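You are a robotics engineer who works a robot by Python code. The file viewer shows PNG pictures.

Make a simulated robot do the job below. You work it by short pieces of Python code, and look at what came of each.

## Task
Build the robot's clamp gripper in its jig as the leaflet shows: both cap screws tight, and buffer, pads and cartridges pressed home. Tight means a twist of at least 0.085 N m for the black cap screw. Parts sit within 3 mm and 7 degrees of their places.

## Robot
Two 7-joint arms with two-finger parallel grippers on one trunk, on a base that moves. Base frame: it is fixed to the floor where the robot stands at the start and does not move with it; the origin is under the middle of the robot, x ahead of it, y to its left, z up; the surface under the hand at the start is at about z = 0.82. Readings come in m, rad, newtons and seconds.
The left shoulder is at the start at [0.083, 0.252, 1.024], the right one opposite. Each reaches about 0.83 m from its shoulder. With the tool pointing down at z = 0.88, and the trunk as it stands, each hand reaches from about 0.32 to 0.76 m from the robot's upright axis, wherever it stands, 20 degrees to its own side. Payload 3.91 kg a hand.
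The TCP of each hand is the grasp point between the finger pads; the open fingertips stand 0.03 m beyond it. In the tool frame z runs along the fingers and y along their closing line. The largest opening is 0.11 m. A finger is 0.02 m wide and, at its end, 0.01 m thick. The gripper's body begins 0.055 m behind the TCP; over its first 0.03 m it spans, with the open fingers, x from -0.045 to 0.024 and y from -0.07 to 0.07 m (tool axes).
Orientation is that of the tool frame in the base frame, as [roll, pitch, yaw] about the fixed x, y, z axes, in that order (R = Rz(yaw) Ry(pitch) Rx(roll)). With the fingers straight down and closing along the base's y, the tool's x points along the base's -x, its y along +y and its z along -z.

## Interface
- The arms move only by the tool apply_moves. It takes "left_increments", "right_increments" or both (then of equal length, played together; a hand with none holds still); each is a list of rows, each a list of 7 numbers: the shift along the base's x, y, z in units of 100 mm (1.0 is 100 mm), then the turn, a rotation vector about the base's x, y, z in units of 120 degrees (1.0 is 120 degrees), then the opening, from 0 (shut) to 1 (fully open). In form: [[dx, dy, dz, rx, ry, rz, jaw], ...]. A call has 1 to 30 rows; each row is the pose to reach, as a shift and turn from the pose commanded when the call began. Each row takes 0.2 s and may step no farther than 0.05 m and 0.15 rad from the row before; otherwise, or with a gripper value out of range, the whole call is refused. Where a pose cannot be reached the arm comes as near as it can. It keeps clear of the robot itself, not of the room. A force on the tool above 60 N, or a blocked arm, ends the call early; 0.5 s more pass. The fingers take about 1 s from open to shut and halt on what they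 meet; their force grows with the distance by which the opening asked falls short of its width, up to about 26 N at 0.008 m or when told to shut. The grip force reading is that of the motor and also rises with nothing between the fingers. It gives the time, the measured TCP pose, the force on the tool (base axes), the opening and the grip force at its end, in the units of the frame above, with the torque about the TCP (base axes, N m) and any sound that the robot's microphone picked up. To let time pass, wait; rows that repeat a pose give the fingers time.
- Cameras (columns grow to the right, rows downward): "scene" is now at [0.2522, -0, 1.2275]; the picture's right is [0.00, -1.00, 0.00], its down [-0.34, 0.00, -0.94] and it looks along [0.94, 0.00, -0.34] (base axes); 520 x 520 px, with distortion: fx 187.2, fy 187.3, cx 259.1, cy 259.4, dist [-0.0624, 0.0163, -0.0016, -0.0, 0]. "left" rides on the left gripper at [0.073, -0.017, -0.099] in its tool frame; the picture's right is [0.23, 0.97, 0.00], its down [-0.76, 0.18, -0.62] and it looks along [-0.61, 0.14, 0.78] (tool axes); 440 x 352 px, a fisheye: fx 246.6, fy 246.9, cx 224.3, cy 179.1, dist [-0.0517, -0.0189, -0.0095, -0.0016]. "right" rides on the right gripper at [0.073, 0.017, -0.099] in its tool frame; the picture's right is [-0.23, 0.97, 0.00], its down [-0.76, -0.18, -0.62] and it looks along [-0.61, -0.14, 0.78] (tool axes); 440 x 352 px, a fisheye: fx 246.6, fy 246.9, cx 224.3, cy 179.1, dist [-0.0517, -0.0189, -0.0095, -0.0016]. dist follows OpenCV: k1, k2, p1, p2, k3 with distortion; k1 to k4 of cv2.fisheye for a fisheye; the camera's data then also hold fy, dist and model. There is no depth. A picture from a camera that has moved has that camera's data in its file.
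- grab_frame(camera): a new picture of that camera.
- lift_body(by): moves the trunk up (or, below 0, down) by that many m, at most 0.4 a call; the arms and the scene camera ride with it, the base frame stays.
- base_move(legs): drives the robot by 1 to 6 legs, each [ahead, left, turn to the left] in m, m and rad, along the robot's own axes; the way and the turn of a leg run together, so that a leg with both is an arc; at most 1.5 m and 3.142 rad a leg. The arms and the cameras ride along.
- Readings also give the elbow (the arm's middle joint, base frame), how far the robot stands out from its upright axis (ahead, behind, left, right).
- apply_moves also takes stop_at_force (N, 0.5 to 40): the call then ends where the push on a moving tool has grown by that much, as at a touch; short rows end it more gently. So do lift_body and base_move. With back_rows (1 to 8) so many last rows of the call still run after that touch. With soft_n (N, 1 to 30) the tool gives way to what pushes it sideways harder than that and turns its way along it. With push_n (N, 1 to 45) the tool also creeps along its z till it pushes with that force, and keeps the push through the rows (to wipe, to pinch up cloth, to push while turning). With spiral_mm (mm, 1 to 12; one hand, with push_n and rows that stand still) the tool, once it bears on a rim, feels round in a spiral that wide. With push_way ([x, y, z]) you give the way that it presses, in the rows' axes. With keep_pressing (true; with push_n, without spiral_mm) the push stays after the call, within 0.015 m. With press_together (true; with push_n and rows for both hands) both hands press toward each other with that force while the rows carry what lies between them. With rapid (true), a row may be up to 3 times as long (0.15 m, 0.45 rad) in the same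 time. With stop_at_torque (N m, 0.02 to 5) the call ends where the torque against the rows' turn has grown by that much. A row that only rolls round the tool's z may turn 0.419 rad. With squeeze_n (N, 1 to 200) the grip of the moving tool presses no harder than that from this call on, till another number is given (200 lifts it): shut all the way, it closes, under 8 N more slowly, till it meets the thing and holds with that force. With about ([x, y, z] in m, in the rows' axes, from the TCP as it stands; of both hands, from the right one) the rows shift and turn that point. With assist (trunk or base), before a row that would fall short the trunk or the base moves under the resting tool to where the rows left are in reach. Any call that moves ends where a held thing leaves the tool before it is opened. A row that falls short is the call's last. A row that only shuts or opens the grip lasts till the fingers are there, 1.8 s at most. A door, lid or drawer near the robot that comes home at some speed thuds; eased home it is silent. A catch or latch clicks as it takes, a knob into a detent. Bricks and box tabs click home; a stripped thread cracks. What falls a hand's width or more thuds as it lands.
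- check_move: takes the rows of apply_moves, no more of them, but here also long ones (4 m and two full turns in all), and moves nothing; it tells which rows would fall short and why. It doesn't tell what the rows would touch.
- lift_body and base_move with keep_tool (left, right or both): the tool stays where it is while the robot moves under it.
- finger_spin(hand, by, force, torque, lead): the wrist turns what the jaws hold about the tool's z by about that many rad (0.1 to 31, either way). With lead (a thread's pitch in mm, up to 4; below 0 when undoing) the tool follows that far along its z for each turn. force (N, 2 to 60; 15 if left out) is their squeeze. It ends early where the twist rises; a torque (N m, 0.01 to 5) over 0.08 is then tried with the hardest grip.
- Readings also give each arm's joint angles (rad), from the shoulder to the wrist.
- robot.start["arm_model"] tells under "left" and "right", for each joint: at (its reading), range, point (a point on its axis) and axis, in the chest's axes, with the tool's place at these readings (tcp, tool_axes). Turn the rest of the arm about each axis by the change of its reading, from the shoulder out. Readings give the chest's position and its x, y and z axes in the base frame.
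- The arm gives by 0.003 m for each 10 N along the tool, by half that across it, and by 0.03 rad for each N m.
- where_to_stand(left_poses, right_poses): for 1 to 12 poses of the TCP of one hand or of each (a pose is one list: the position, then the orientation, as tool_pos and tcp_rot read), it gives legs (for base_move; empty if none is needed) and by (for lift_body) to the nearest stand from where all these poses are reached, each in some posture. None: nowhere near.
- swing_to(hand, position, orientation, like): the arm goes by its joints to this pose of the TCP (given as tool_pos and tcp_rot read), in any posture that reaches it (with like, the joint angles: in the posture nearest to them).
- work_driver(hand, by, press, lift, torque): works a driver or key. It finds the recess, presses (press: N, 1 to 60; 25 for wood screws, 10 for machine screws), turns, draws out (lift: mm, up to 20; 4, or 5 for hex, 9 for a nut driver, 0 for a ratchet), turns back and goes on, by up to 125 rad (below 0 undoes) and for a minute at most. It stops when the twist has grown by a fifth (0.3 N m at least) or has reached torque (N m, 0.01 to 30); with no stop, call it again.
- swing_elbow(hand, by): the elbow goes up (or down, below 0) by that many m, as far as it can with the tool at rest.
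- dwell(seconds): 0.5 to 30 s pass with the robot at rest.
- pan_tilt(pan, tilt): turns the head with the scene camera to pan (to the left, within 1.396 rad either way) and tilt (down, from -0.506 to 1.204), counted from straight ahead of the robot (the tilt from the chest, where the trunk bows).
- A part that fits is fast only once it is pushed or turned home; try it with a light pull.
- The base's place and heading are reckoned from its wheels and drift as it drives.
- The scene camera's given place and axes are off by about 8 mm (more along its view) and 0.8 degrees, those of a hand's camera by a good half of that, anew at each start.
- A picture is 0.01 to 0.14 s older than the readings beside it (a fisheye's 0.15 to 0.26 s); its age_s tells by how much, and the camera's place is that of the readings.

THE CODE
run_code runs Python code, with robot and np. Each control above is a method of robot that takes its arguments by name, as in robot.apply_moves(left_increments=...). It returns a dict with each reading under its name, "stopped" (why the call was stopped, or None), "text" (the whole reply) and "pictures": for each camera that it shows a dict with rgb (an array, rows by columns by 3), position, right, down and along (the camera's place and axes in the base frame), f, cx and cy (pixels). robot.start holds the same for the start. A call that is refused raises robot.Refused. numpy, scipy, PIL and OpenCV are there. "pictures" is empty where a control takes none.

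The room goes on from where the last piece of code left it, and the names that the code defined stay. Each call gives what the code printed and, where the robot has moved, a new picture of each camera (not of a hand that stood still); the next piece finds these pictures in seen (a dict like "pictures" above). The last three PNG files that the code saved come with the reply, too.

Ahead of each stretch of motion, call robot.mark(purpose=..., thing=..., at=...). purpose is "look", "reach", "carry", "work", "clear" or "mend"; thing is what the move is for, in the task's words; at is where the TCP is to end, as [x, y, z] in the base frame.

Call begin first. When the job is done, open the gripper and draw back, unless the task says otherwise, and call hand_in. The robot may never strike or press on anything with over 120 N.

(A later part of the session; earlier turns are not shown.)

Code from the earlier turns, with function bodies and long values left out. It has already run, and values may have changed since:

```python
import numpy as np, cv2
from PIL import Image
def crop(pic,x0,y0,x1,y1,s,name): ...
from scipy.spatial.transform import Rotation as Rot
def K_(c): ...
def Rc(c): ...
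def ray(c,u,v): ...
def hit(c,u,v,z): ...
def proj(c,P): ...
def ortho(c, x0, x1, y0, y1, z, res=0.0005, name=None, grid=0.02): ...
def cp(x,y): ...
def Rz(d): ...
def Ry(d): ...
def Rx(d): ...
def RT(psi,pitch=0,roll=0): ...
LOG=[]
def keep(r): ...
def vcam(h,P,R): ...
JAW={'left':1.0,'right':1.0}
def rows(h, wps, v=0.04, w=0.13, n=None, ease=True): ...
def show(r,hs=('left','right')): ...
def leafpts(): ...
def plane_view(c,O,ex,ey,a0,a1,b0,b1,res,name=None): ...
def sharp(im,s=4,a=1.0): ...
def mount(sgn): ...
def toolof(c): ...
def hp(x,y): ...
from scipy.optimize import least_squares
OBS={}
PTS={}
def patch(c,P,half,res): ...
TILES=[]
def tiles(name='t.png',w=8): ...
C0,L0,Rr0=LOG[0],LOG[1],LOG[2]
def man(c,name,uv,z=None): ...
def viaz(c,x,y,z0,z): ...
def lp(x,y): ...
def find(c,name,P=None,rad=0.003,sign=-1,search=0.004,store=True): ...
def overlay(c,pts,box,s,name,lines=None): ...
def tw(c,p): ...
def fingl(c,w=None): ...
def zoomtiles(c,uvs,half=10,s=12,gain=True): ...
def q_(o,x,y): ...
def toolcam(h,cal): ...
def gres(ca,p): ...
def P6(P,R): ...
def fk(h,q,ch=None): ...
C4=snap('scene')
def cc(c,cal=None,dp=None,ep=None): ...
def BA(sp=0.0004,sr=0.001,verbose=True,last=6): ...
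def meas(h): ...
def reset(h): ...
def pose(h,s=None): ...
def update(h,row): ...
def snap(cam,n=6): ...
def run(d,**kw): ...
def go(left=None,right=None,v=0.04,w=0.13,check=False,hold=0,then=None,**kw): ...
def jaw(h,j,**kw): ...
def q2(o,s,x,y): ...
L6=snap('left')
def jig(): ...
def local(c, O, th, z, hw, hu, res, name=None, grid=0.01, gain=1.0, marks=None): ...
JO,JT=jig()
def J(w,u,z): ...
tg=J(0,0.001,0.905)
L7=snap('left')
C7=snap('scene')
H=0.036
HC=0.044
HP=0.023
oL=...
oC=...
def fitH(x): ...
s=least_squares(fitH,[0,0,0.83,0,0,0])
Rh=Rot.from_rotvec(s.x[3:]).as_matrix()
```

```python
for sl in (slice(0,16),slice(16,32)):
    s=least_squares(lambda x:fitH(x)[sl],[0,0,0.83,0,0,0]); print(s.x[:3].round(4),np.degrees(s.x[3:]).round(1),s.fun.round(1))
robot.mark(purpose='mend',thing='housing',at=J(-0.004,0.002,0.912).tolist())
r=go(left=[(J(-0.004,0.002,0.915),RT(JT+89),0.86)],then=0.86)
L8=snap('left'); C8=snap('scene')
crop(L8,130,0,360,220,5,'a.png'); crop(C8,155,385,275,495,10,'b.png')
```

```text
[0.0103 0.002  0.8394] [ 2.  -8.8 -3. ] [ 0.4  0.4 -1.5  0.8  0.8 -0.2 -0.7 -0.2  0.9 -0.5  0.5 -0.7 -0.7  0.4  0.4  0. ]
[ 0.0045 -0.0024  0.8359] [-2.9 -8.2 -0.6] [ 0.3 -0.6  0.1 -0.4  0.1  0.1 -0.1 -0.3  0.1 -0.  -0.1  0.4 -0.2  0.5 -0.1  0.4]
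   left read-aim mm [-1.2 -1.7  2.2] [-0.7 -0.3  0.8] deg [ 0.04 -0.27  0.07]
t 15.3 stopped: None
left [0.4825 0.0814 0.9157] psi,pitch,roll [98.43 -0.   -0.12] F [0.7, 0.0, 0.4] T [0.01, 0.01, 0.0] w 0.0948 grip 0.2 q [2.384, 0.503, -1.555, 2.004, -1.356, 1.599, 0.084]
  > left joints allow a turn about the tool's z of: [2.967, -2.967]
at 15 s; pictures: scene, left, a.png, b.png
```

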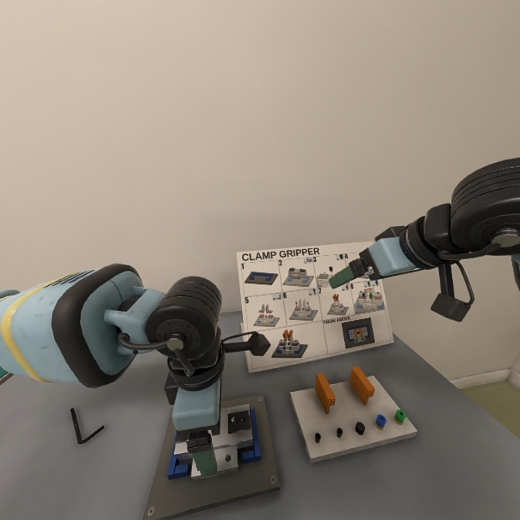

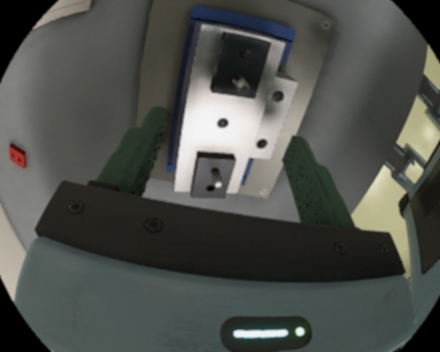

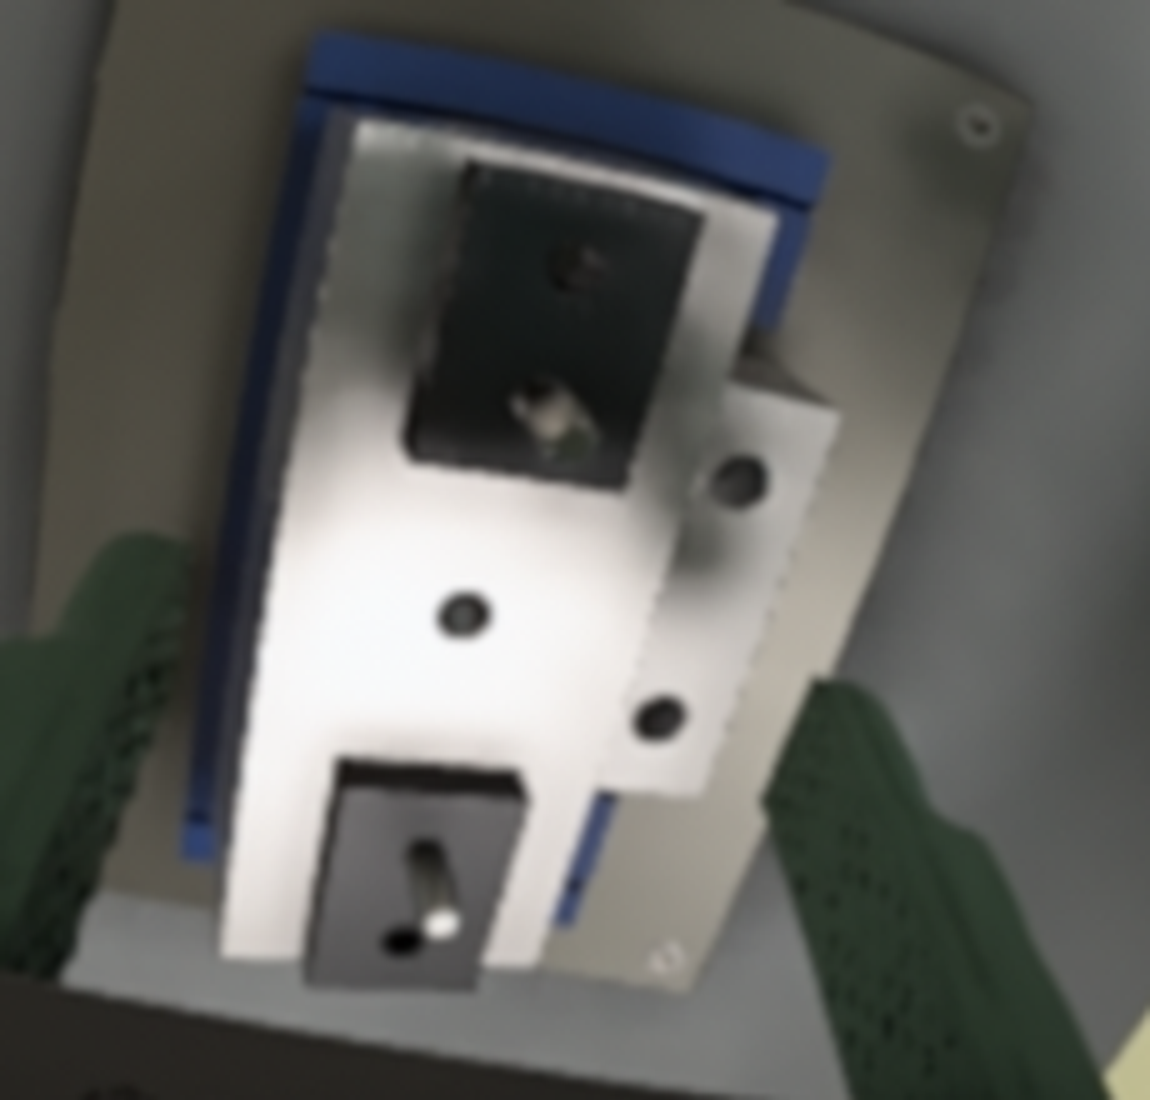

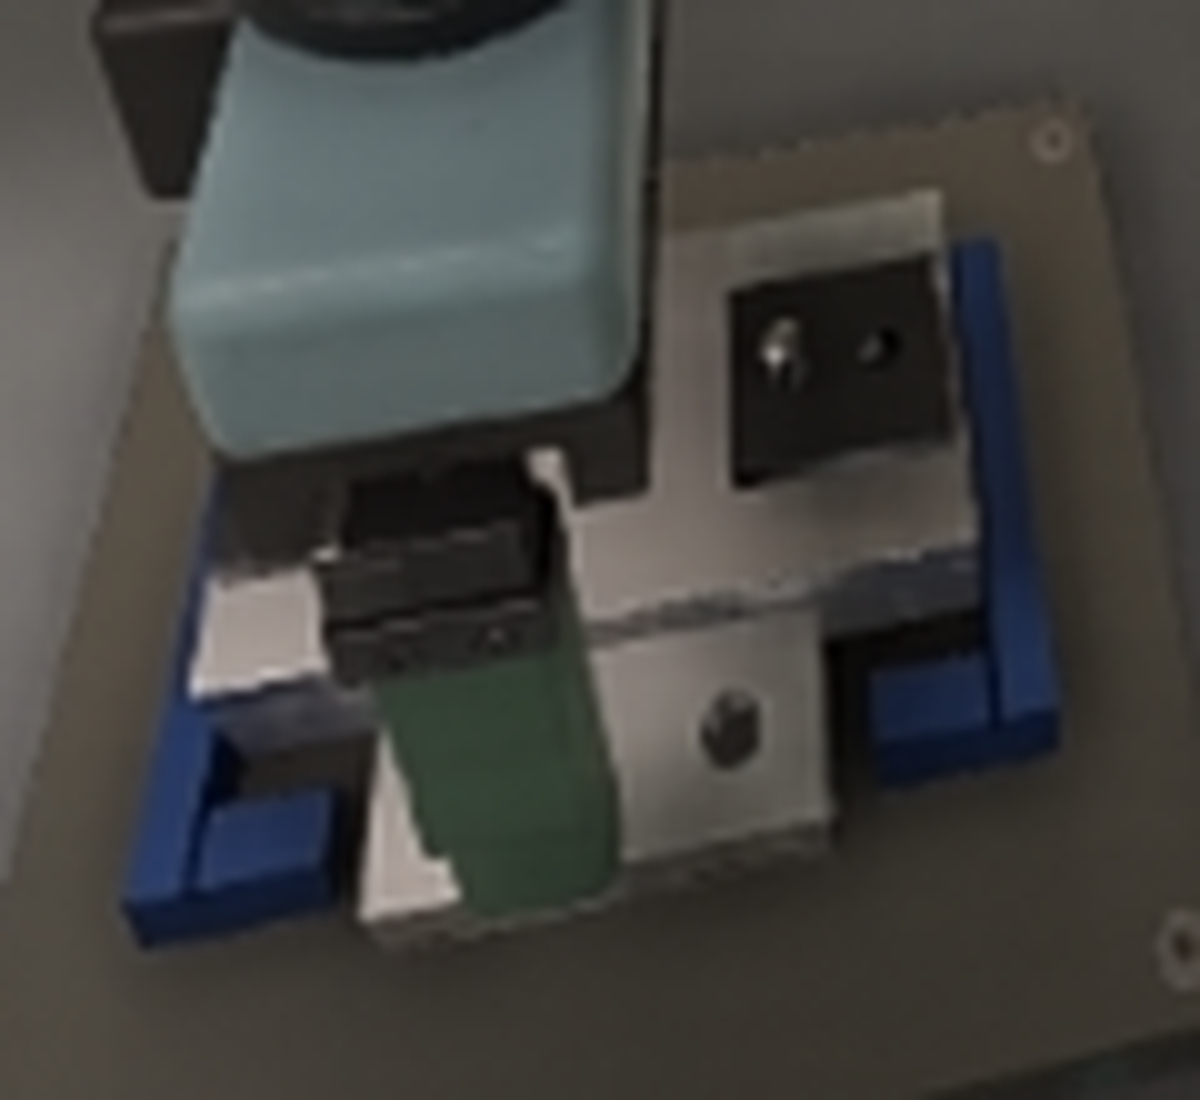

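```python
for n in('jFR','jFL','sB1','sB2'): print(n,find(L8,n,search=0.005)-PTS[n])
for n in('jFR','jBR','jFL'): find(C8,n)
tiles(); BA(sp=0.0006,sr=0.0015,verbose=('j','s'),last=3); JO,JT=jig(); print(JO,JT)
L7,C7=L8,C8
oL=[((0,0,H),(464,614)),((0,-0.0475,HC),(580,266)),((0,0.0475,HC),(402,941)),((-0.0375,-0.02,HP),(738,482)),((-0.0375,0.02,HP),(660,719)),((0.025,-0.06,H),(357,120)),((-0.025,-0.06,H),(777,212)),((-0.025,0.06,H),(538,968)),((0.025,0.06,H),(220,957)),((-0.05,-0.034,HP),(842,411)),((-0.05,0.034,HP),(703,798))]
for sl in (slice(0,22),slice(22,38),slice(0,38)):
    s=least_squares(lambda x:fitH(x)[sl],[0,0,0.83,0,0,0]); print(s.x[:3].round(4),np.degrees(s.x[3:]).round(1),s.fun.round(1))
Rh=Rot.from_rotvec(s.x[3:]).as_matrix()
for p in [(0.025,0.06,0),(0.025,-0.06,0),(-0.025,0.06,0),(-0.025,-0.06,0),(-0.05,0.034,0),(-0.05,-0.034,0),(0.025,0,H),(-0.025,0,H),(-0.025,0,HP),(-0.05,0,HP)]: print(p,(Rh@p+s.x[:3]).round(4))
```

```text
jFR [-0.0021  0.0015  0.    ]
jFL [-0.0013  0.0028  0.    ]
sB1 [-0.0025 -0.001   0.    ]
sB2 [-0.0023 -0.0008  0.    ]
left [-3.2  3.5  4.4 -3.8  5.5 -0.8 -0.1  0.2 -1.3] +- [0.3 0.8 1.3 3.1 3.  1.2 1.9 2.2 2.4]
right [-2.  -0.6 -0.3 -1.1  1.7  3.8  0.6  1.   0.9] +- [0.3 0.8 1.3 3.6 2.9 1.3 1.9 2.5 2.4]
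scene [-0.6 -4.8 -0.   0.2 -5.3 14.4 -0.   0.3  0.3] +- [2.1 1.9 2.  4.7 3.9 4.1 2.5 2.  2.6]
{0: array([-1. ,  1.2, -1. ]), 1: array([0., 0., 0.])}
jFL [0.4123 0.1564 0.8274] [0.6 0.7 1.6]
jFR [ 0.4396 -0.0135  0.8274] [0.6 0.7 1.7]
jBL [0.5331 0.1758 0.8274] [0.6 0.6 1.7]
jBR [0.5606 0.0058 0.8274] [0.6 0.6 1.6]
sB1 [0.7174 0.2281 0.8253] [0.7 0.9 1.6]
sB2 [0.7331 0.2255 0.8253] [0.8 0.9 1.7]
sA1 [0.3256 0.4029 0.8253] [1.2 1.4 1.7]
sA2 [0.323  0.4189 0.8253] [1.2 1.4 1.7]
jgT [0.0096 0.0554 0.0302] [0.2 0.4 1.4]
jgS1 [ 0.023   0.0453 -0.0627] [0.5 0.5 1.3]
jgS2 [ 0.023   0.0248 -0.0627] [0.6 0.3 1.3]
16 left [ 0.1  0.   0.2  0.2 -0.2 -0.1] {'sB1': 0.13, 'sB2': 0.14}
21 left [ 0.1 -0.3 -0.1  0.  -1.1  1.5] {'jFR': 0.08, 'jFL': 0.2, 'sB1': 0.16, 'sB2': 0.02}
22 scene [-0.1  0.1  0.1  0.4  0.2  0.2] {'jFR': 0.05, 'jBR': 0.08, 'jFL': 0.05}
cost 40.81220879474105
[0.48638896 0.08111899 0.82740179] 9.154122857884492
[ 0.0072 -0.0004  0.8374] [  0.3 -11.3   0.3] [ 0.3  0.  -1.2  0.7  0.6 -0.5  0.  -0.2 -0.4 -0.   0.5 -0.6  0.3 -0.1 -0.3  0.1  0.1  0.4  0.3 -0.  -0.2  0.2]
[ 0.0048 -0.002   0.8366] [-2.7 -8.1 -0.4] [ 0.3 -0.6  0.1 -0.4  0.1  0.1 -0.1 -0.3  0.1 -0.  -0.1  0.4 -0.2  0.5 -0.1  0.4]
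[ 0.007  -0.0002  0.8369] [  0.4 -11.1   0.3] [ 0.4 -0.  -1.2  0.8  0.8 -0.6  0.  -0.2 -0.3  0.   0.6 -0.3  0.1  0.1 -0.1  0.   0.3  0.2  0.3  0.1 -0.   0.2  0.3 -0.9  0.  -0.9  0.1  0.1  0.1  0.1 -0.1
 -0.3 -0.1  0.  -0.1 -0.1  0.3  0.8]
(0.025, 0.06, 0) [0.0311 0.06   0.842 ]
(0.025, -0.06, 0) [ 0.0319 -0.06    0.8413]
(-0.025, 0.06, 0) [-0.0179  0.0597  0.8324]
(-0.025, -0.06, 0) [-0.0172 -0.0603  0.8317]
(-0.05, 0.034, 0) [-0.0423  0.0336  0.8275]
(-0.05, -0.034, 0) [-0.0419 -0.0344  0.8271]
(0.025, 0, 0.036) [ 0.0246 -0.0003  0.877 ]
(-0.025, 0, 0.036) [-0.0245 -0.0005  0.8674]
(-0.025, 0, 0.023) [-0.022  -0.0004  0.8546]
(-0.05, 0, 0.023) [-0.0465 -0.0006  0.8498]
at 15 s; pictures: t.png
```

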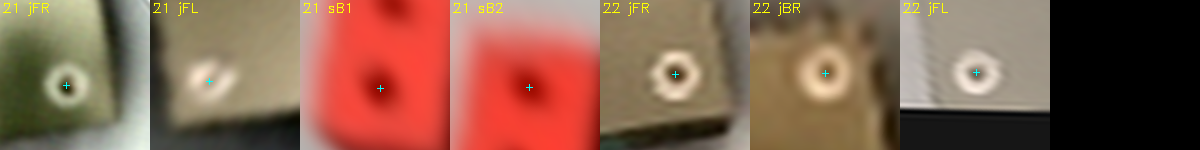

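```python
def hpose(wE,a,up=0.046):
    c_,s_=np.cos(np.radians(a)),np.sin(np.radians(a))
    return J(wE+0.0375*c_-up*s_,-0.0002,0.8273+0.0375*s_+up*c_),Rz(JT)@Ry(-a)@RT(90)
robot.mark(purpose='mend',thing='housing',at=hpose(-0.05,0)[0].tolist())
r=go(left=[(*hpose(-0.0421,11.1,0.068),0.84),(*hpose(-0.0421,11.1),0.82)],v=0.012,w=0.08,then=0.0)
L9=snap('left')
```

```text
left read-aim mm [ 0.6 -0.3 -1.4] [ 1.3  1.9 -1.6] deg [0.02 0.11 0.05]
t 17.8 stopped: None
left [0.4728 0.079  0.8791] psi,pitch,roll [ 99.17   0.01 -11.06] F [0.8, -0.6, 0.4] T [0.12, 0.14, -0.04] w 0.075 grip 25.7 q [2.363, 0.49, -1.635, 2.161, -1.602, 1.548, 0.258]
  > left joints allow a turn about the tool's z of: [3.142, -2.618]
at 18 s; pictures: scene, left
```

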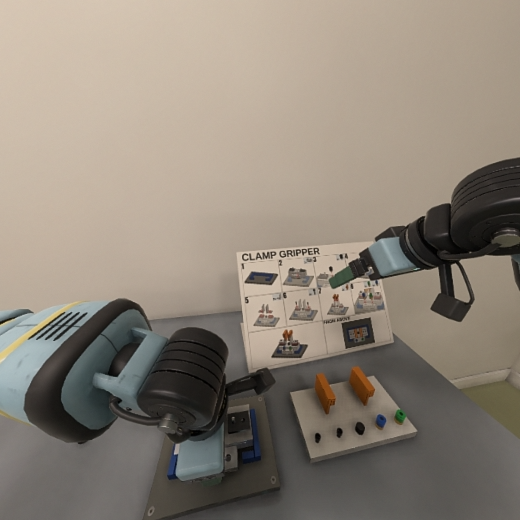

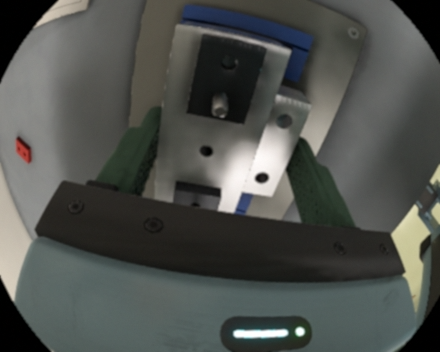

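```python
def rowsabs(h,poses,j=None):
    P0,Rs=pose(h); return [list((np.array(p[0])-P0)*10)+list(Rot.from_matrix((Rs if p[1] is None else p[1])@Rs.T).as_rotvec()/np.radians(120))+[p[2] if len(p)>2 else (JAW[h] if j is None else j)] for p in poses]
ps=[hpose(-0.045,11.3),hpose(-0.048,11.2),hpose(-0.0487,9.5),hpose(-0.0491,7),hpose(-0.0495,4.5),hpose(-0.0499,2),hpose(-0.05,0.5,0.0457),hpose(-0.05,0,0.0453)]
r=run({'left':rowsabs('left',ps)},stop_at_force=18)
L10=snap('left'); C10=snap('scene')
local(L10,JO,JT,0.8273+H,0.07,0.1,0.00016,'a.png',gain=1.3); local(C10,JO,JT,0.8273+H,0.07,0.1,0.00016,'b.png',gain=1.3);
```

```text
left read-aim mm [-0.  -0.1  1.9] [-0.5  0.4  0.9] deg [ 0.17 -0.52 -0.14]
t 19.7 stopped: None
left [0.4741 0.0789 0.8726] psi,pitch,roll [99.15 -0.    0.  ] F [-1.0, 3.4, -0.4] T [0.18, -0.24, 0.01] w 0.075 grip 26.1 q [2.33, 0.501, -1.62, 2.056, -1.443, 1.532, 0.136]
  > left joints allow a turn about the tool's z of: [3.142, -3.142]
at 20 s; pictures: scene, left, a.png, b.png
```

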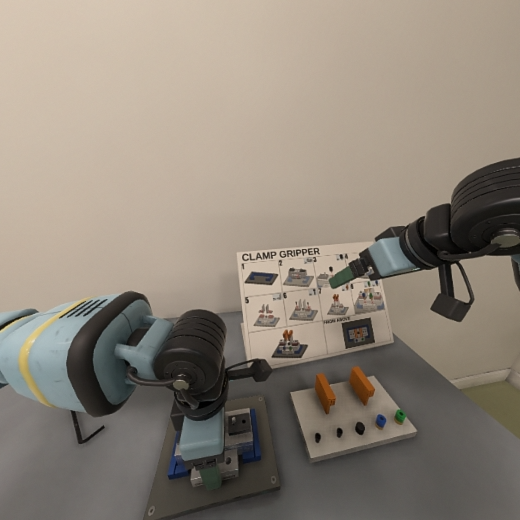

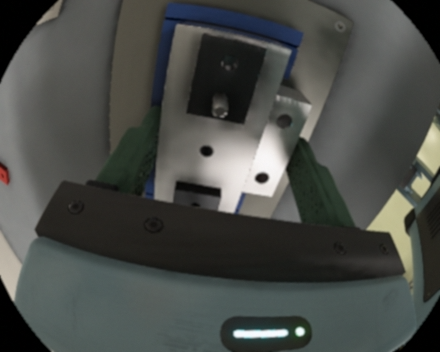

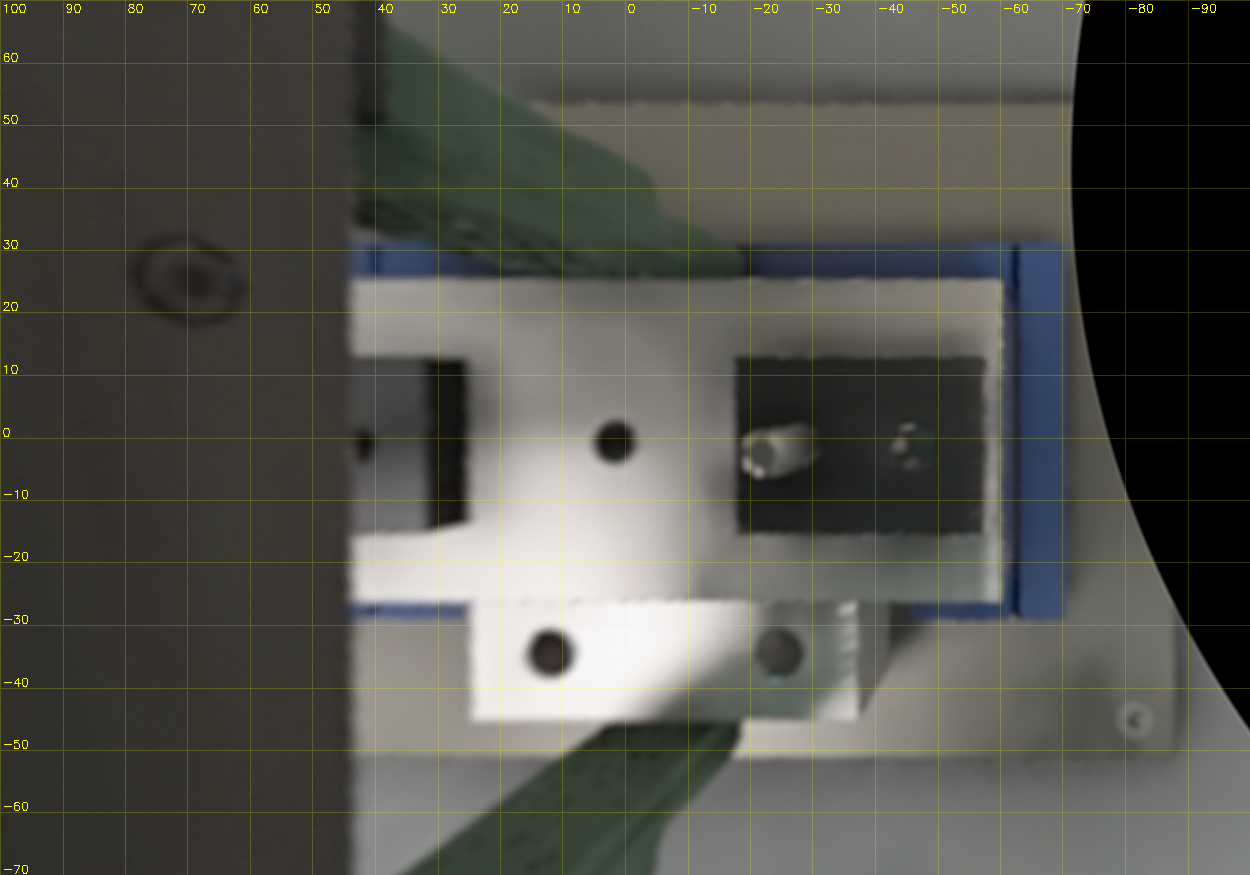

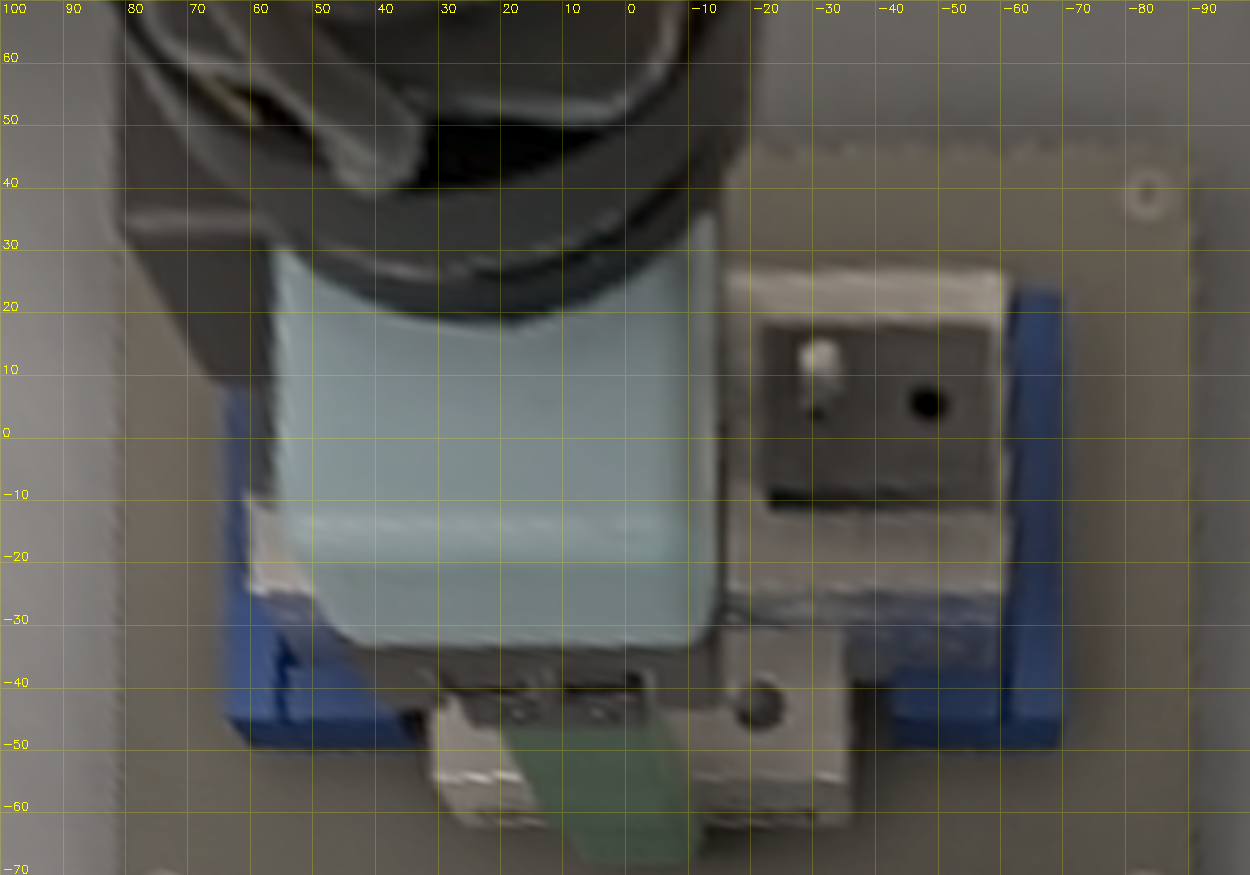

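```python
crop(C4,280,355,425,470,8,'a.png')
def tri(obs):
    A=np.zeros((3,3));b=np.zeros(3);rs=[]
    for c,uv in obs:
        d=cc(c); v=ray(d,*uv); M=np.eye(3)-np.outer(v,v); A+=M; b+=M@d['position']; rs.append((M,d['position']))
    P=np.linalg.solve(A,b); return P,[round(float(np.linalg.norm(M@(P-o)))*1000,2) for M,o in rs]
```

```text
at 20 s; pictures: a.png
```

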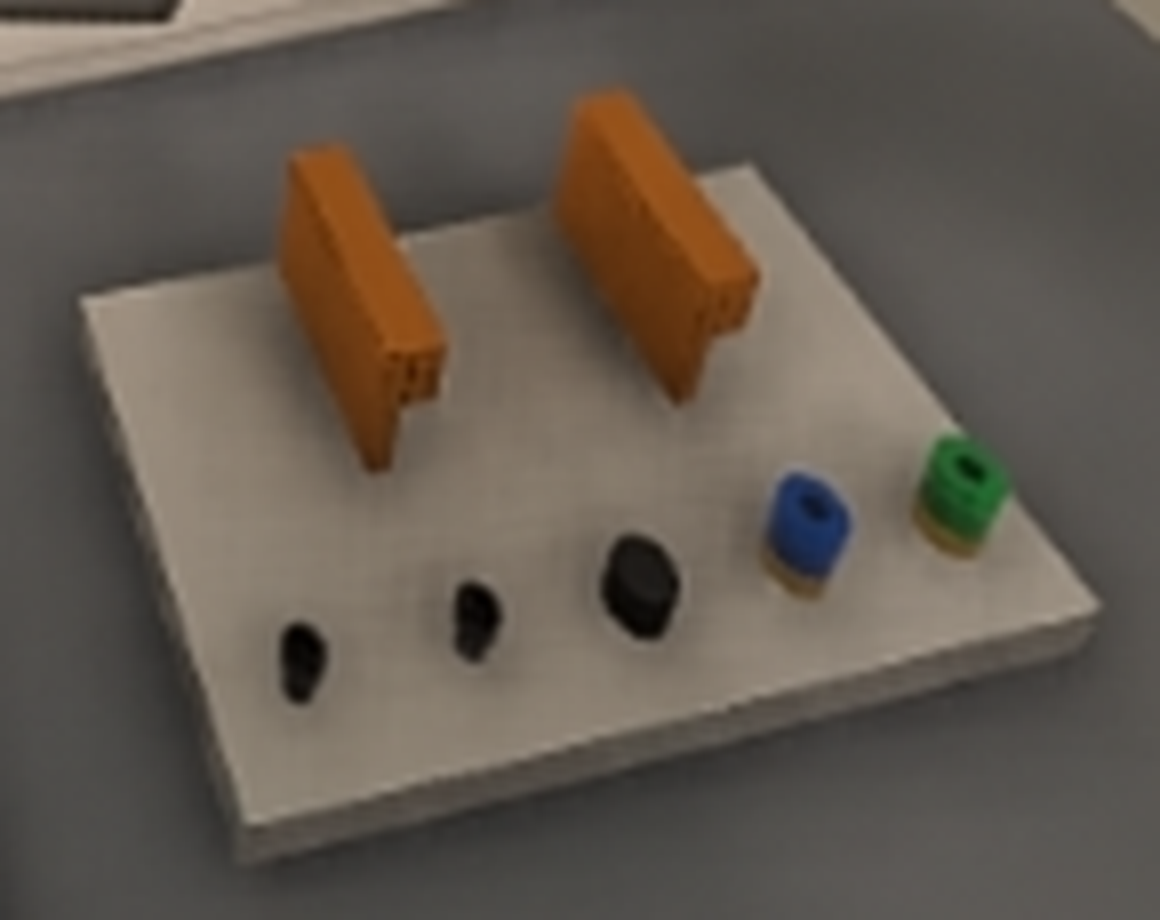

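```python
A_=lambda x,y:q2((280,355),8,x,y); B_=lambda x,y:q2((165,120),8,x,y)
T_=dict(tFL=((243,827),(964,99)),tFR=((1103,604),(95,407)),tBL=((79,298),(1076,489)),tBR=((751,162),(311,727)),bTop=((640,569),(547,358)),bMid=((640,586),(546,346)),blue=((814,508),(371,446)),green=((970,469),(206,502)),scr1=((303,645),(908,243)),scr2=((477,604),(725,303)),
 p1a=((387,352),(837,500)),p1b=((447,347),(770,518)),p1c=((290,152),(901,688)),p2a=((706,280),(478,622)),p2c=((578,97),(558,782)),p2d=((626,88),(497,805)))
for n,(a,b) in T_.items():
    P,er=tri([(C4,A_(*a)),(Rr0,B_(*b))]); print(n,P.round(4),er,(Rz(-JT)@(P-JO)).round(4))
    if n[0]=='t' or n in('blue','green'): PTS[n]=P; man(C4,n,A_(*a)); man(Rr0,n,B_(*b))
```

```text
tFL [ 0.46   -0.0742  0.8343] [0.38, 0.38] [-0.0508 -0.1492  0.0069]
tFR [ 0.4899 -0.2705  0.8401] [0.72, 0.72] [-0.0525 -0.3477  0.0127]
tBL [ 0.5676 -0.0568  0.8366] [0.37, 0.37] [ 0.0582 -0.1491  0.0092]
tBR [ 0.5952 -0.2515  0.8425] [0.96, 0.96] [ 0.0545 -0.3457  0.0151]
bTop [ 0.4961 -0.1701  0.8462] [0.58, 0.58] [-0.0303 -0.2495  0.0188]
bMid [ 0.4945 -0.1698  0.8438] [0.29, 0.29] [-0.0319 -0.249   0.0164]
blue [ 0.5008 -0.209   0.8582] [0.16, 0.16] [-0.032  -0.2888  0.0308]
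green [ 0.506  -0.2473  0.8601] [0.42, 0.42] [-0.0329 -0.3273  0.0327]
scr1 [ 0.4836 -0.0916  0.8478] [0.55, 0.55] [-0.0302 -0.17    0.0204]
scr2 [ 0.49   -0.1311  0.8477] [0.61, 0.61] [-0.0302 -0.2101  0.0203]
p1a [ 0.5207 -0.1168  0.8821] [2.31, 2.31] [ 0.0024 -0.2008  0.0547]
p1b [ 0.5214 -0.1307  0.8824] [1.99, 1.99] [ 0.0009 -0.2147  0.055 ]
p1c [ 0.5703 -0.1083  0.8869] [0.35, 0.35] [ 0.0527 -0.2004  0.0595]
p2a [ 0.5301 -0.1936  0.8884] [2.28, 2.28] [-0.0005 -0.2782  0.061 ]
p2c [ 0.5819 -0.1873  0.8872] [1.38, 1.38] [ 0.0516 -0.2802  0.0598]
p2d [ 0.5848 -0.2018  0.8874] [0.54, 0.54] [ 0.0522 -0.2949  0.06  ]
at 20 s; pictures: none, as the robot has not moved
```

```python
robot.mark(purpose='clear',thing='housing',at=J(-0.01,0.015,0.925).tolist())
P,R=pose('left')
r=go(left=[(P+[0,0,0.001],None,0.78),(P+[0,0,0.03],None,0.85),(J(-0.01,0.015,0.925),None,0.85)],v=0.015,check=True)
r=run({'left':rowsabs('left',[(P,None,0.8),(P+[0,0,0.012],None,0.85),(P+[0,0,0.032],None,0.85),(J(-0.011,0.008,0.92),None,0.85),(J(-0.01,0.012,0.925),None,0.85)])})
robot.mark(purpose='reach',thing='buffer',at=J(-0.03,-0.25,0.868).tolist())
r=go(right=[(J(-0.022,-0.252,0.97),RT(JT,6),0.4),(J(-0.03,-0.25,0.91),RT(JT),0.3)],v=0.035)
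L11=snap('left'); C11=snap('scene'); R3=snap('right')
local(L11,JO,JT,0.8273+H,0.07,0.1,0.00016,'a.png',gain=1.3); local(R3,J(0,-0.25,0),JT,0.846,0.08,0.11,0.00018,'b.png',gain=1.4);
```

```text
NOT MOVED 6 rows; every row is in reach
   left read-aim mm [0.8 1.1 0.3] [ 0.5  2.3 -0.5] deg [ 0.17 -0.07 -0.17]
t 21.4 stopped: None
left [0.4748 0.092  0.925 ] psi,pitch,roll [99.09  0.06 -0.03] F [-0.3, -0.5, 0.1] T [-0.02, -0.02, -0.02] w 0.094 grip 0.1 q [2.4, 0.539, -1.539, 2.039, -1.33, 1.616, 0.094]
  > left joints allow a turn about the tool's z of: [3.142, -3.142]
   right read-aim mm [0.9 2.9 1.1] [ 0.9  3.6 -1.2] deg [-0.12 -0.18 -0.08]
t 23.8 stopped: None
right [ 0.497  -0.1687  0.91  ] psi,pitch,roll [ 9.11  0.09 -0.08] F [-0.2, -0.4, -0.1] T [-0.01, 0.02, -0.02] w 0.0324 grip 0.1 q [2.222, 0.742, -1.389, 2.065, -1.438, 1.744, -1.962]
  > right joints allow a turn about the tool's z of: [5.061, -1.047]
at 24 s; pictures: scene, right, left, a.png, b.png
```

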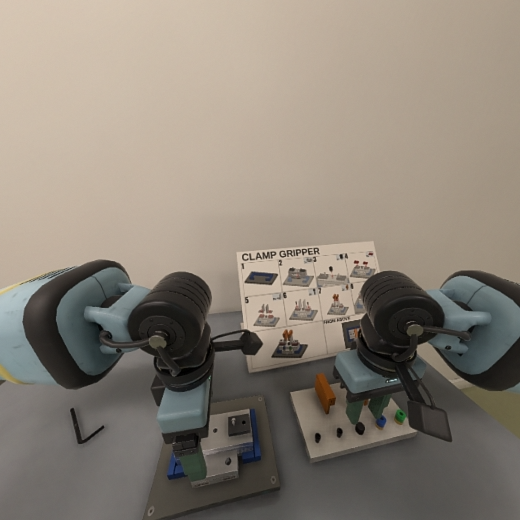

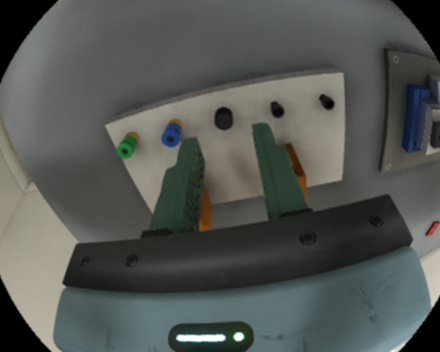

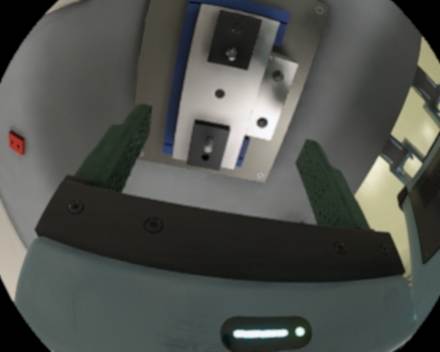

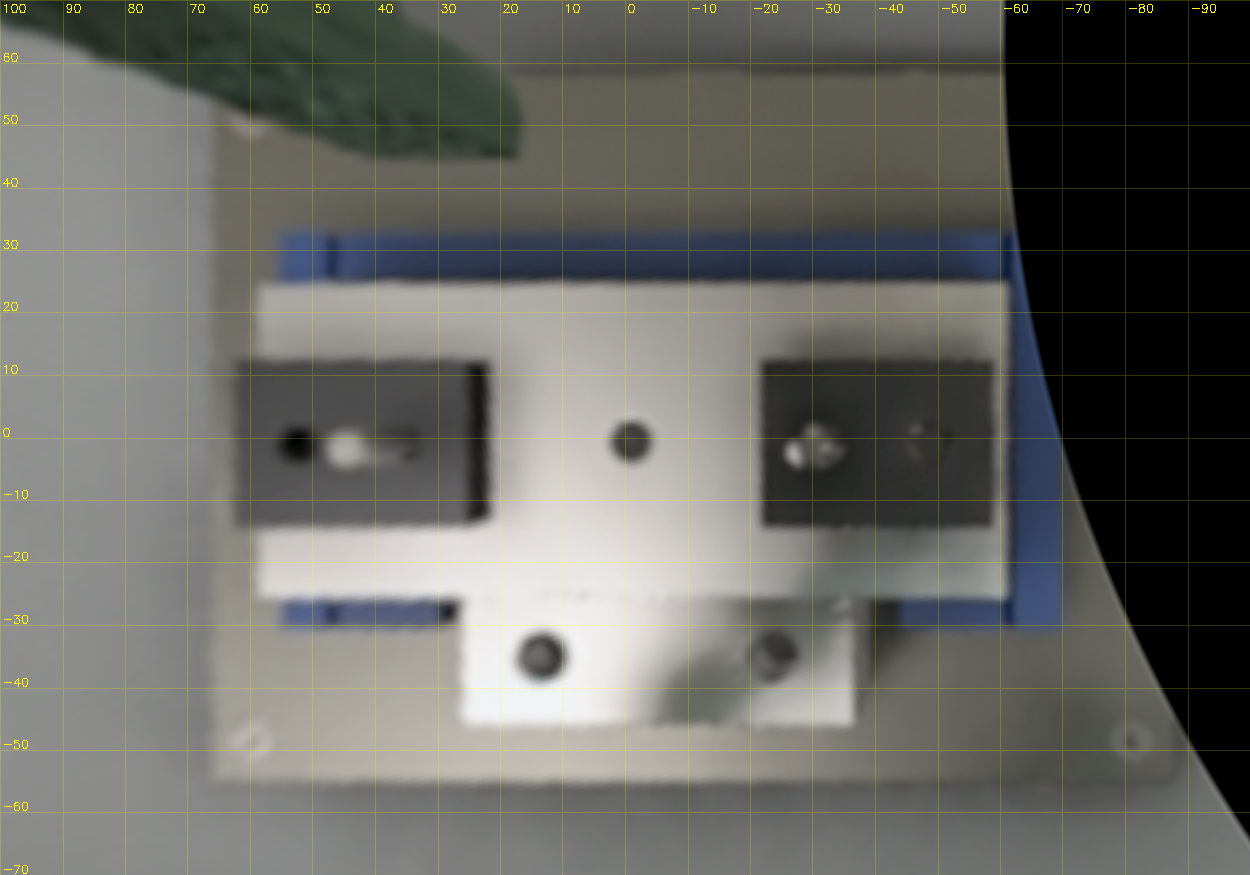

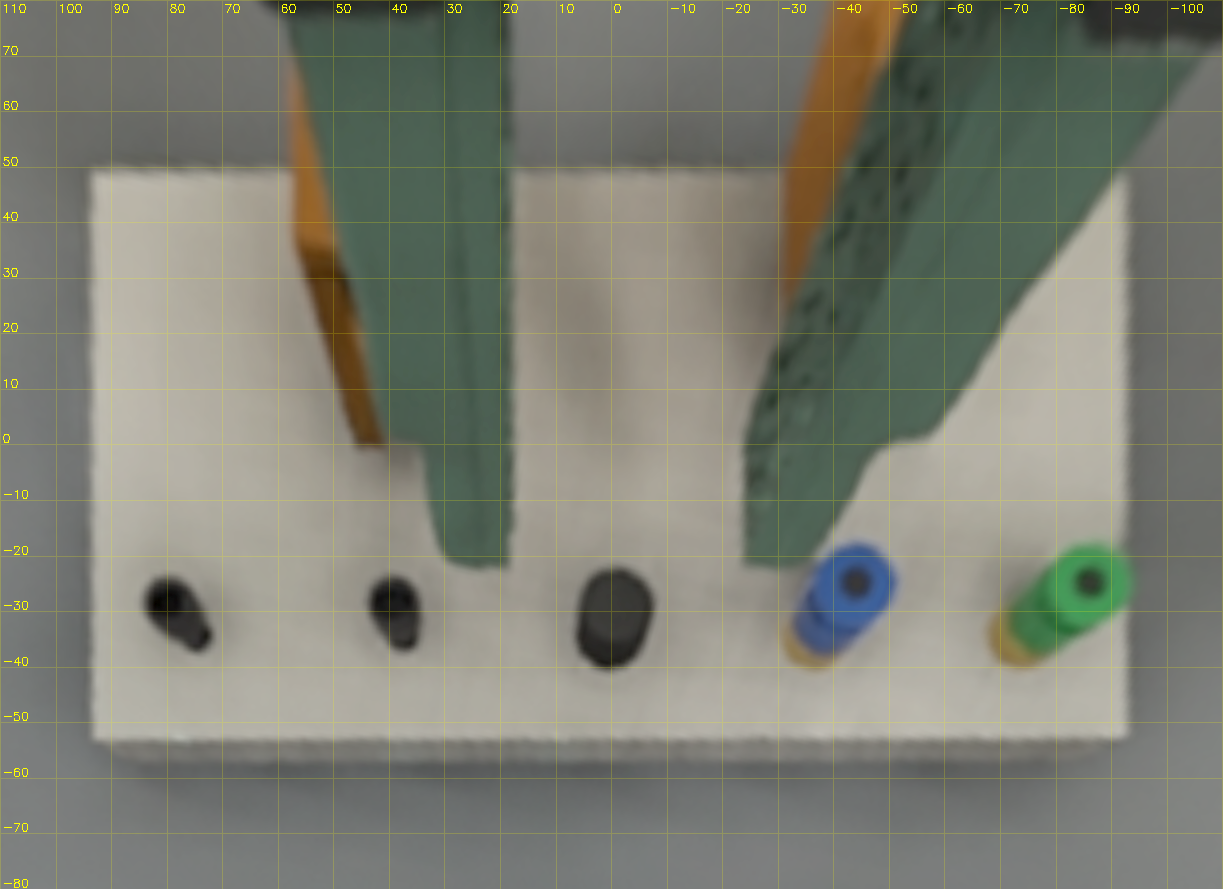

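```python
from scipy.ndimage import map_coordinates, spline_filter
from scipy.optimize import minimize
def sample(d,P,ch=None):
    if '_sp' not in LOG[d['id']]: LOG[d['id']]['_sp']=[spline_filter(d['rgb'][:,:,k].astype(float)) for k in range(3)]
    uv=proj(d,P); return np.stack([map_coordinates(s,[uv[:,1],uv[:,0]],order=3,prefilter=False,mode='nearest') for s in LOG[d['id']]['_sp']],1)
def tile(c,name,Q,half,draw):
    d=cc(c); im,X,Y=patch(d,Q,half,half/100); t=np.ascontiguousarray(np.clip((im-im.min())*255/(np.ptp(im)+1),0,255).astype(np.uint8)[:200,:200])
    for p in draw: cv2.circle(t,(int(round(100-(p[1]-Q[1])/half*100)),int(round(100-(p[0]-Q[0])/half*100))),1,(0,255,255),-1)
    cv2.putText(t,'%d %s'%(c['id'],name),(2,12),0,0.45,(255,0,255),1); TILES.append(t)
def tiles(name='t.png',w=6):
    while len(TILES)%w: TILES.append(np.zeros((200,200,3),np.uint8))
    T=[cv2.resize(t,(200,200)) for t in TILES]
    Image.fromarray(np.vstack([np.hstack(T[i:i+w]) for i in range(0,len(T),w)])).save(name); TILES.clear()
def circ(c,name,rad,P=None,search=0.003,sign=1,store=True,arc=(0,360),wt=(1,1,1),free=0.12):
    # sign 1: brighter outside; 0: any
    P=np.array(PTS[name] if P is None else P,float); d=cc(c); a=np.radians(np.linspace(arc[0],arc[1],36,endpoint=False)); U=np.stack([np.cos(a),np.sin(a),0*a],1)
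    h=0.7*np.linalg.norm(P-d['position'])/d['f']
    def sc(X):
        X=np.atleast_2d(X); C=P+np.c_[X[:,:2],np.zeros(len(X))]
        g=(sample(d,(C[:,None]+(X[:,2,None,None]+h)*U).reshape(-1,3))-sample(d,(C[:,None]+(X[:,2,None,None]-h)*U).reshape(-1,3)))
        g=(g@np.array(wt,float)*sign if sign else np.linalg.norm(g,axis=1)).reshape(len(X),-1)
        return (np.sign(g)*np.abs(g)**0.6).mean(1)*np.exp(-((X[:,2]/rad-1)/free)**2*0.05)
    o=np.linspace(-search,search,25); G=np.array([[x,y,rad] for x in o for y in o]); x0=G[sc(G).argmax()]
    x=minimize(lambda x:-sc(x/1000)[0],x0*1000,method='Nelder-Mead',options=dict(initial_simplex=x0*1000+np.vstack([np.zeros(3),0.2*np.eye(3)]),xatol=0.01)).x/1000
    Q=P+[x[0],x[1],0]; circ.r=x[2]
    if store: OBS[(c['id'],name)]=proj(d,Q)[0]; PTS.setdefault(name,Q)
    tile(c,name+' r%.2f'%(x[2]*1000),Q,rad*2.5,list(Q+x[2]*U[::3])+[Q]); return Q
def edge(c,A,B,search=0.002,wt=None):
    d=cc(c); A=np.array(A,float);B=np.array(B,float); t=(B-A)/np.linalg.norm(B-A); n=np.array([-t[1],t[0],0]); o=np.arange(-search,search,0.00005); L=np.linspace(A,B,20)
    pr=sample(d,(L[None]+o[:,None,None]*n).reshape(-1,3)).reshape(len(o),20,3).mean(1); g=np.gradient(pr,axis=0); g=np.linalg.norm(g,axis=1) if wt is None else np.maximum(g@np.array(wt,float),0)
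    i=g.argmax(); a=b=i
    while a>0 and g[a-1]>0.6*g[i]: a-=1
    while b<len(g)-1 and g[b+1]>0.6*g[i]: b+=1
    return n*np.average(o[a:b+1],weights=g[a:b+1]-0.59*g[i])
def corner(c,name,sw,su,P=None,th=None,l=(0.002,0.009),search=0.002,store=True):
    # sw,su: the way in which the face runs from the corner
    P=np.array(PTS[name] if P is None else P,float); th=JT if th is None else th; ew=Rz(th)@[sw,0,0]; eu=Rz(th)@[0,su,0]
    Q=P+edge(c,P+ew*l[0],P+ew*l[1],search)+edge(c,P+eu*l[0],P+eu*l[1],search)
    if store: OBS[(c['id'],name)]=proj(cc(c),Q)[0]; PTS.setdefault(name,Q)
    tile(c,name,Q,0.008,[Q+e*k*0.002 for e in(ew,eu) for k in range(4)]); return Q
def toJ(P): q=Rz(-JT)@(np.array(P)-[JO[0],JO[1],0]); return q
ZB=0.8273
PTS.update(kC=J(-0.0005,-0.001,ZB+H),kSL=J(-0.0005,0.0465,ZB+HC),kSR=J(-0.0005,-0.0485,ZB+HC),kPL=J(-0.038,0.019,ZB+HP),kPR=J(-0.038,-0.021,ZB+HP))
CORN={}
for nm,sw,su in(('FL',1,-1),('FR',1,1),('BL',-1,-1),('BR',-1,1)):
    PTS['k'+nm]=J(-0.0005-sw*0.025,-0.001-su*0.06,ZB+H); CORN['k'+nm]=(sw,su); CORN['t'+nm]=(sw,su)
PTS['kQL']=J(-0.0505,0.033,ZB+HP);PTS['kQR']=J(-0.0505,-0.035,ZB+HP); CORN['kQL']=(1,-1); CORN['kQR']=(1,1)
RAD=dict(kC=0.0032,kSL=0.003,kSR=0.003,kPL=0.0042,kPR=0.0042,blue=0.0025,green=0.0025)
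def obs(c,names,search=0.003,store=True):
    out={}
    for n in names.split():
        if n[0]=='j': Q=find(c,n,search=search,store=store)
        elif n in CORN: Q=corner(c,n,*CORN[n],search=search,store=store)
        elif n in RAD: Q=circ(c,n,RAD[n],search=search,store=store)
        else: Q=find(c,n,search=search,store=store)
        out[n]=(Rz(-JT)@(Q-PTS[n])*1000)[:2].round(1).tolist()
    print(c['id'],c['cam'],out)
TILES.clear()
obs(L11,'jFL jFR kC kSL kPL kPR kFL kQL sB1 sB2'); obs(C11,'jFL jFR jBR kSR kPR')
for n,q in dict(tFL=(-0.0527,0.0935),tFR=(-0.0525,-0.093),tBL=(0.0495,0.0935)).items(): PTS[n]=hit(cc(R3),*proj(cc(R3),J(q[0],q[1]-0.25,0.846))[0],0.834)
for n,q in dict(blue=(-0.0248,-0.044),green=(-0.0248,-0.086)).items(): PTS[n]=hit(cc(R3),*proj(cc(R3),J(q[0],q[1]-0.25,0.846))[0],0.857)
obs(R3,'jFR jBR',0.005); obs(R3,'tFL tFR tBL blue green',0.0015); obs(C4,'tFL tFR tBL')
tiles(); BA(sp=0.0008,sr=0.0015,verbose=('j','k','t','b','g'),last=4); JO,JT=jig(); print(JO,JT)
```

```text
26 left {'jFL': [-0.5, -0.7], 'jFR': [-0.3, -1.0], 'kC': [-0.1, 0.1], 'kSL': [-0.2, 0.3], 'kPL': [-0.7, -0.1], 'kPR': [-0.8, 0.1], 'kFL': [-0.2, -0.2], 'kQL': [0.1, -0.3], 'sB1': [-1.6, -0.6], 'sB2': [-1.4, -0.5]}
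27 scene {'jFL': [0.2, -0.4], 'jFR': [0.1, -0.3], 'jBR': [0.3, -0.1], 'kSR': [0.3, -0.1], 'kPR': [-0.4, 0.1]}
28 right {'jFR': [1.0, -0.4], 'jBR': [0.7, -0.2]}
28 right {'tFL': [-0.5, -0.0], 'tFR': [-0.3, 0.3], 'tBL': [-0.3, -0.0], 'blue': [-0.0, -0.1], 'green': [-0.0, -0.2]}
14 scene {'tFL': [-1.4, 0.5], 'tFR': [-1.9, -1.1], 'tBL': [-0.7, 0.6]}
left [-3.1  3.3  4.2 -4.8  5.5 -1.2  0.1  0.8 -1.8] +- [0.3 0.8 1.2 2.8 2.8 1.1 1.8 2.1 2.3]
right [-2.1 -0.8 -0.4 -1.7  1.6  4.2 -0.2  0.7  0.5] +- [0.2 0.8 1.2 3.2 2.7 1.2 1.8 2.4 2.3]
scene [ 0.4 -4.5  1.2 -1.  -8.2 15.8  0.9 -0.3  0.6] +- [1.4 1.7 1.8 4.4 2.5 2.5 2.4 1.7 2.5]
{0: array([-0.8,  0.8, -0.2]), 1: array([0., 0., 0.])}
jFL [0.4126 0.1558 0.828 ] [0.5 0.6 1.5]
jFR [ 0.4401 -0.0137  0.8281] [0.5 0.5 1.5]
jBL [0.5332 0.1753 0.828 ] [0.5 0.6 1.5]
jBR [0.5608 0.0059 0.8281] [0.5 0.5 1.5]
jgT [0.0096 0.0555 0.0303] [0.2 0.4 1.3]
jgS1 [ 0.0233  0.0453 -0.0628] [0.5 0.5 1.3]
jgS2 [ 0.0232  0.0248 -0.0627] [0.5 0.3 1.3]
tFL [ 0.4614 -0.0751  0.8333] [0.6 0.6 1.7]
tFR [ 0.4934 -0.2733  0.8343] [1.2 1.4 2.6]
tBL [ 0.5707 -0.0573  0.8333] [0.9 0.6 1.8]
tBR [ 0.6003 -0.2541  0.8374] [2.3 1.5 3. ]
blue [ 0.5042 -0.211   0.8539] [1.2 0.9 2.3]
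green [ 0.5099 -0.25    0.8551] [1.4 1.3 2.6]
kPR [0.452  0.0546 0.8509] [0.5 0.5 1.6]
22 scene [-0.1  0.1  0.1  0.1  0.   0. ] {'jFR': 0.02, 'jBR': 0.06, 'jFL': 0.03}
26 left [ 0.2  0.3 -0.   0.5 -0.6 -1. ] {'jFL': 0.02, 'jFR': 0.17, 'kPR': 0.06, 'sB1': 0.12, 'sB2': 0.05}
27 scene [-0.1  0.1  0.2  0.   0.1  0.2] {'jFL': 0.04, 'jFR': 0.07, 'jBR': 0.11, 'kPR': 0.12}
28 right [-0.3  0.   0.4 -0.1  0.1  0.2] {'jFR': 0.02, 'jBR': 0.03, 'tFL': 0.01, 'tFR': 0.08, 'tBL': 0.06, 'blue': 0.0, 'green': 0.03}
cost 41.24727021433252
[0.48666091 0.08083126 0.82804015] 9.22861358926172
at 24 s; pictures: t.png
```

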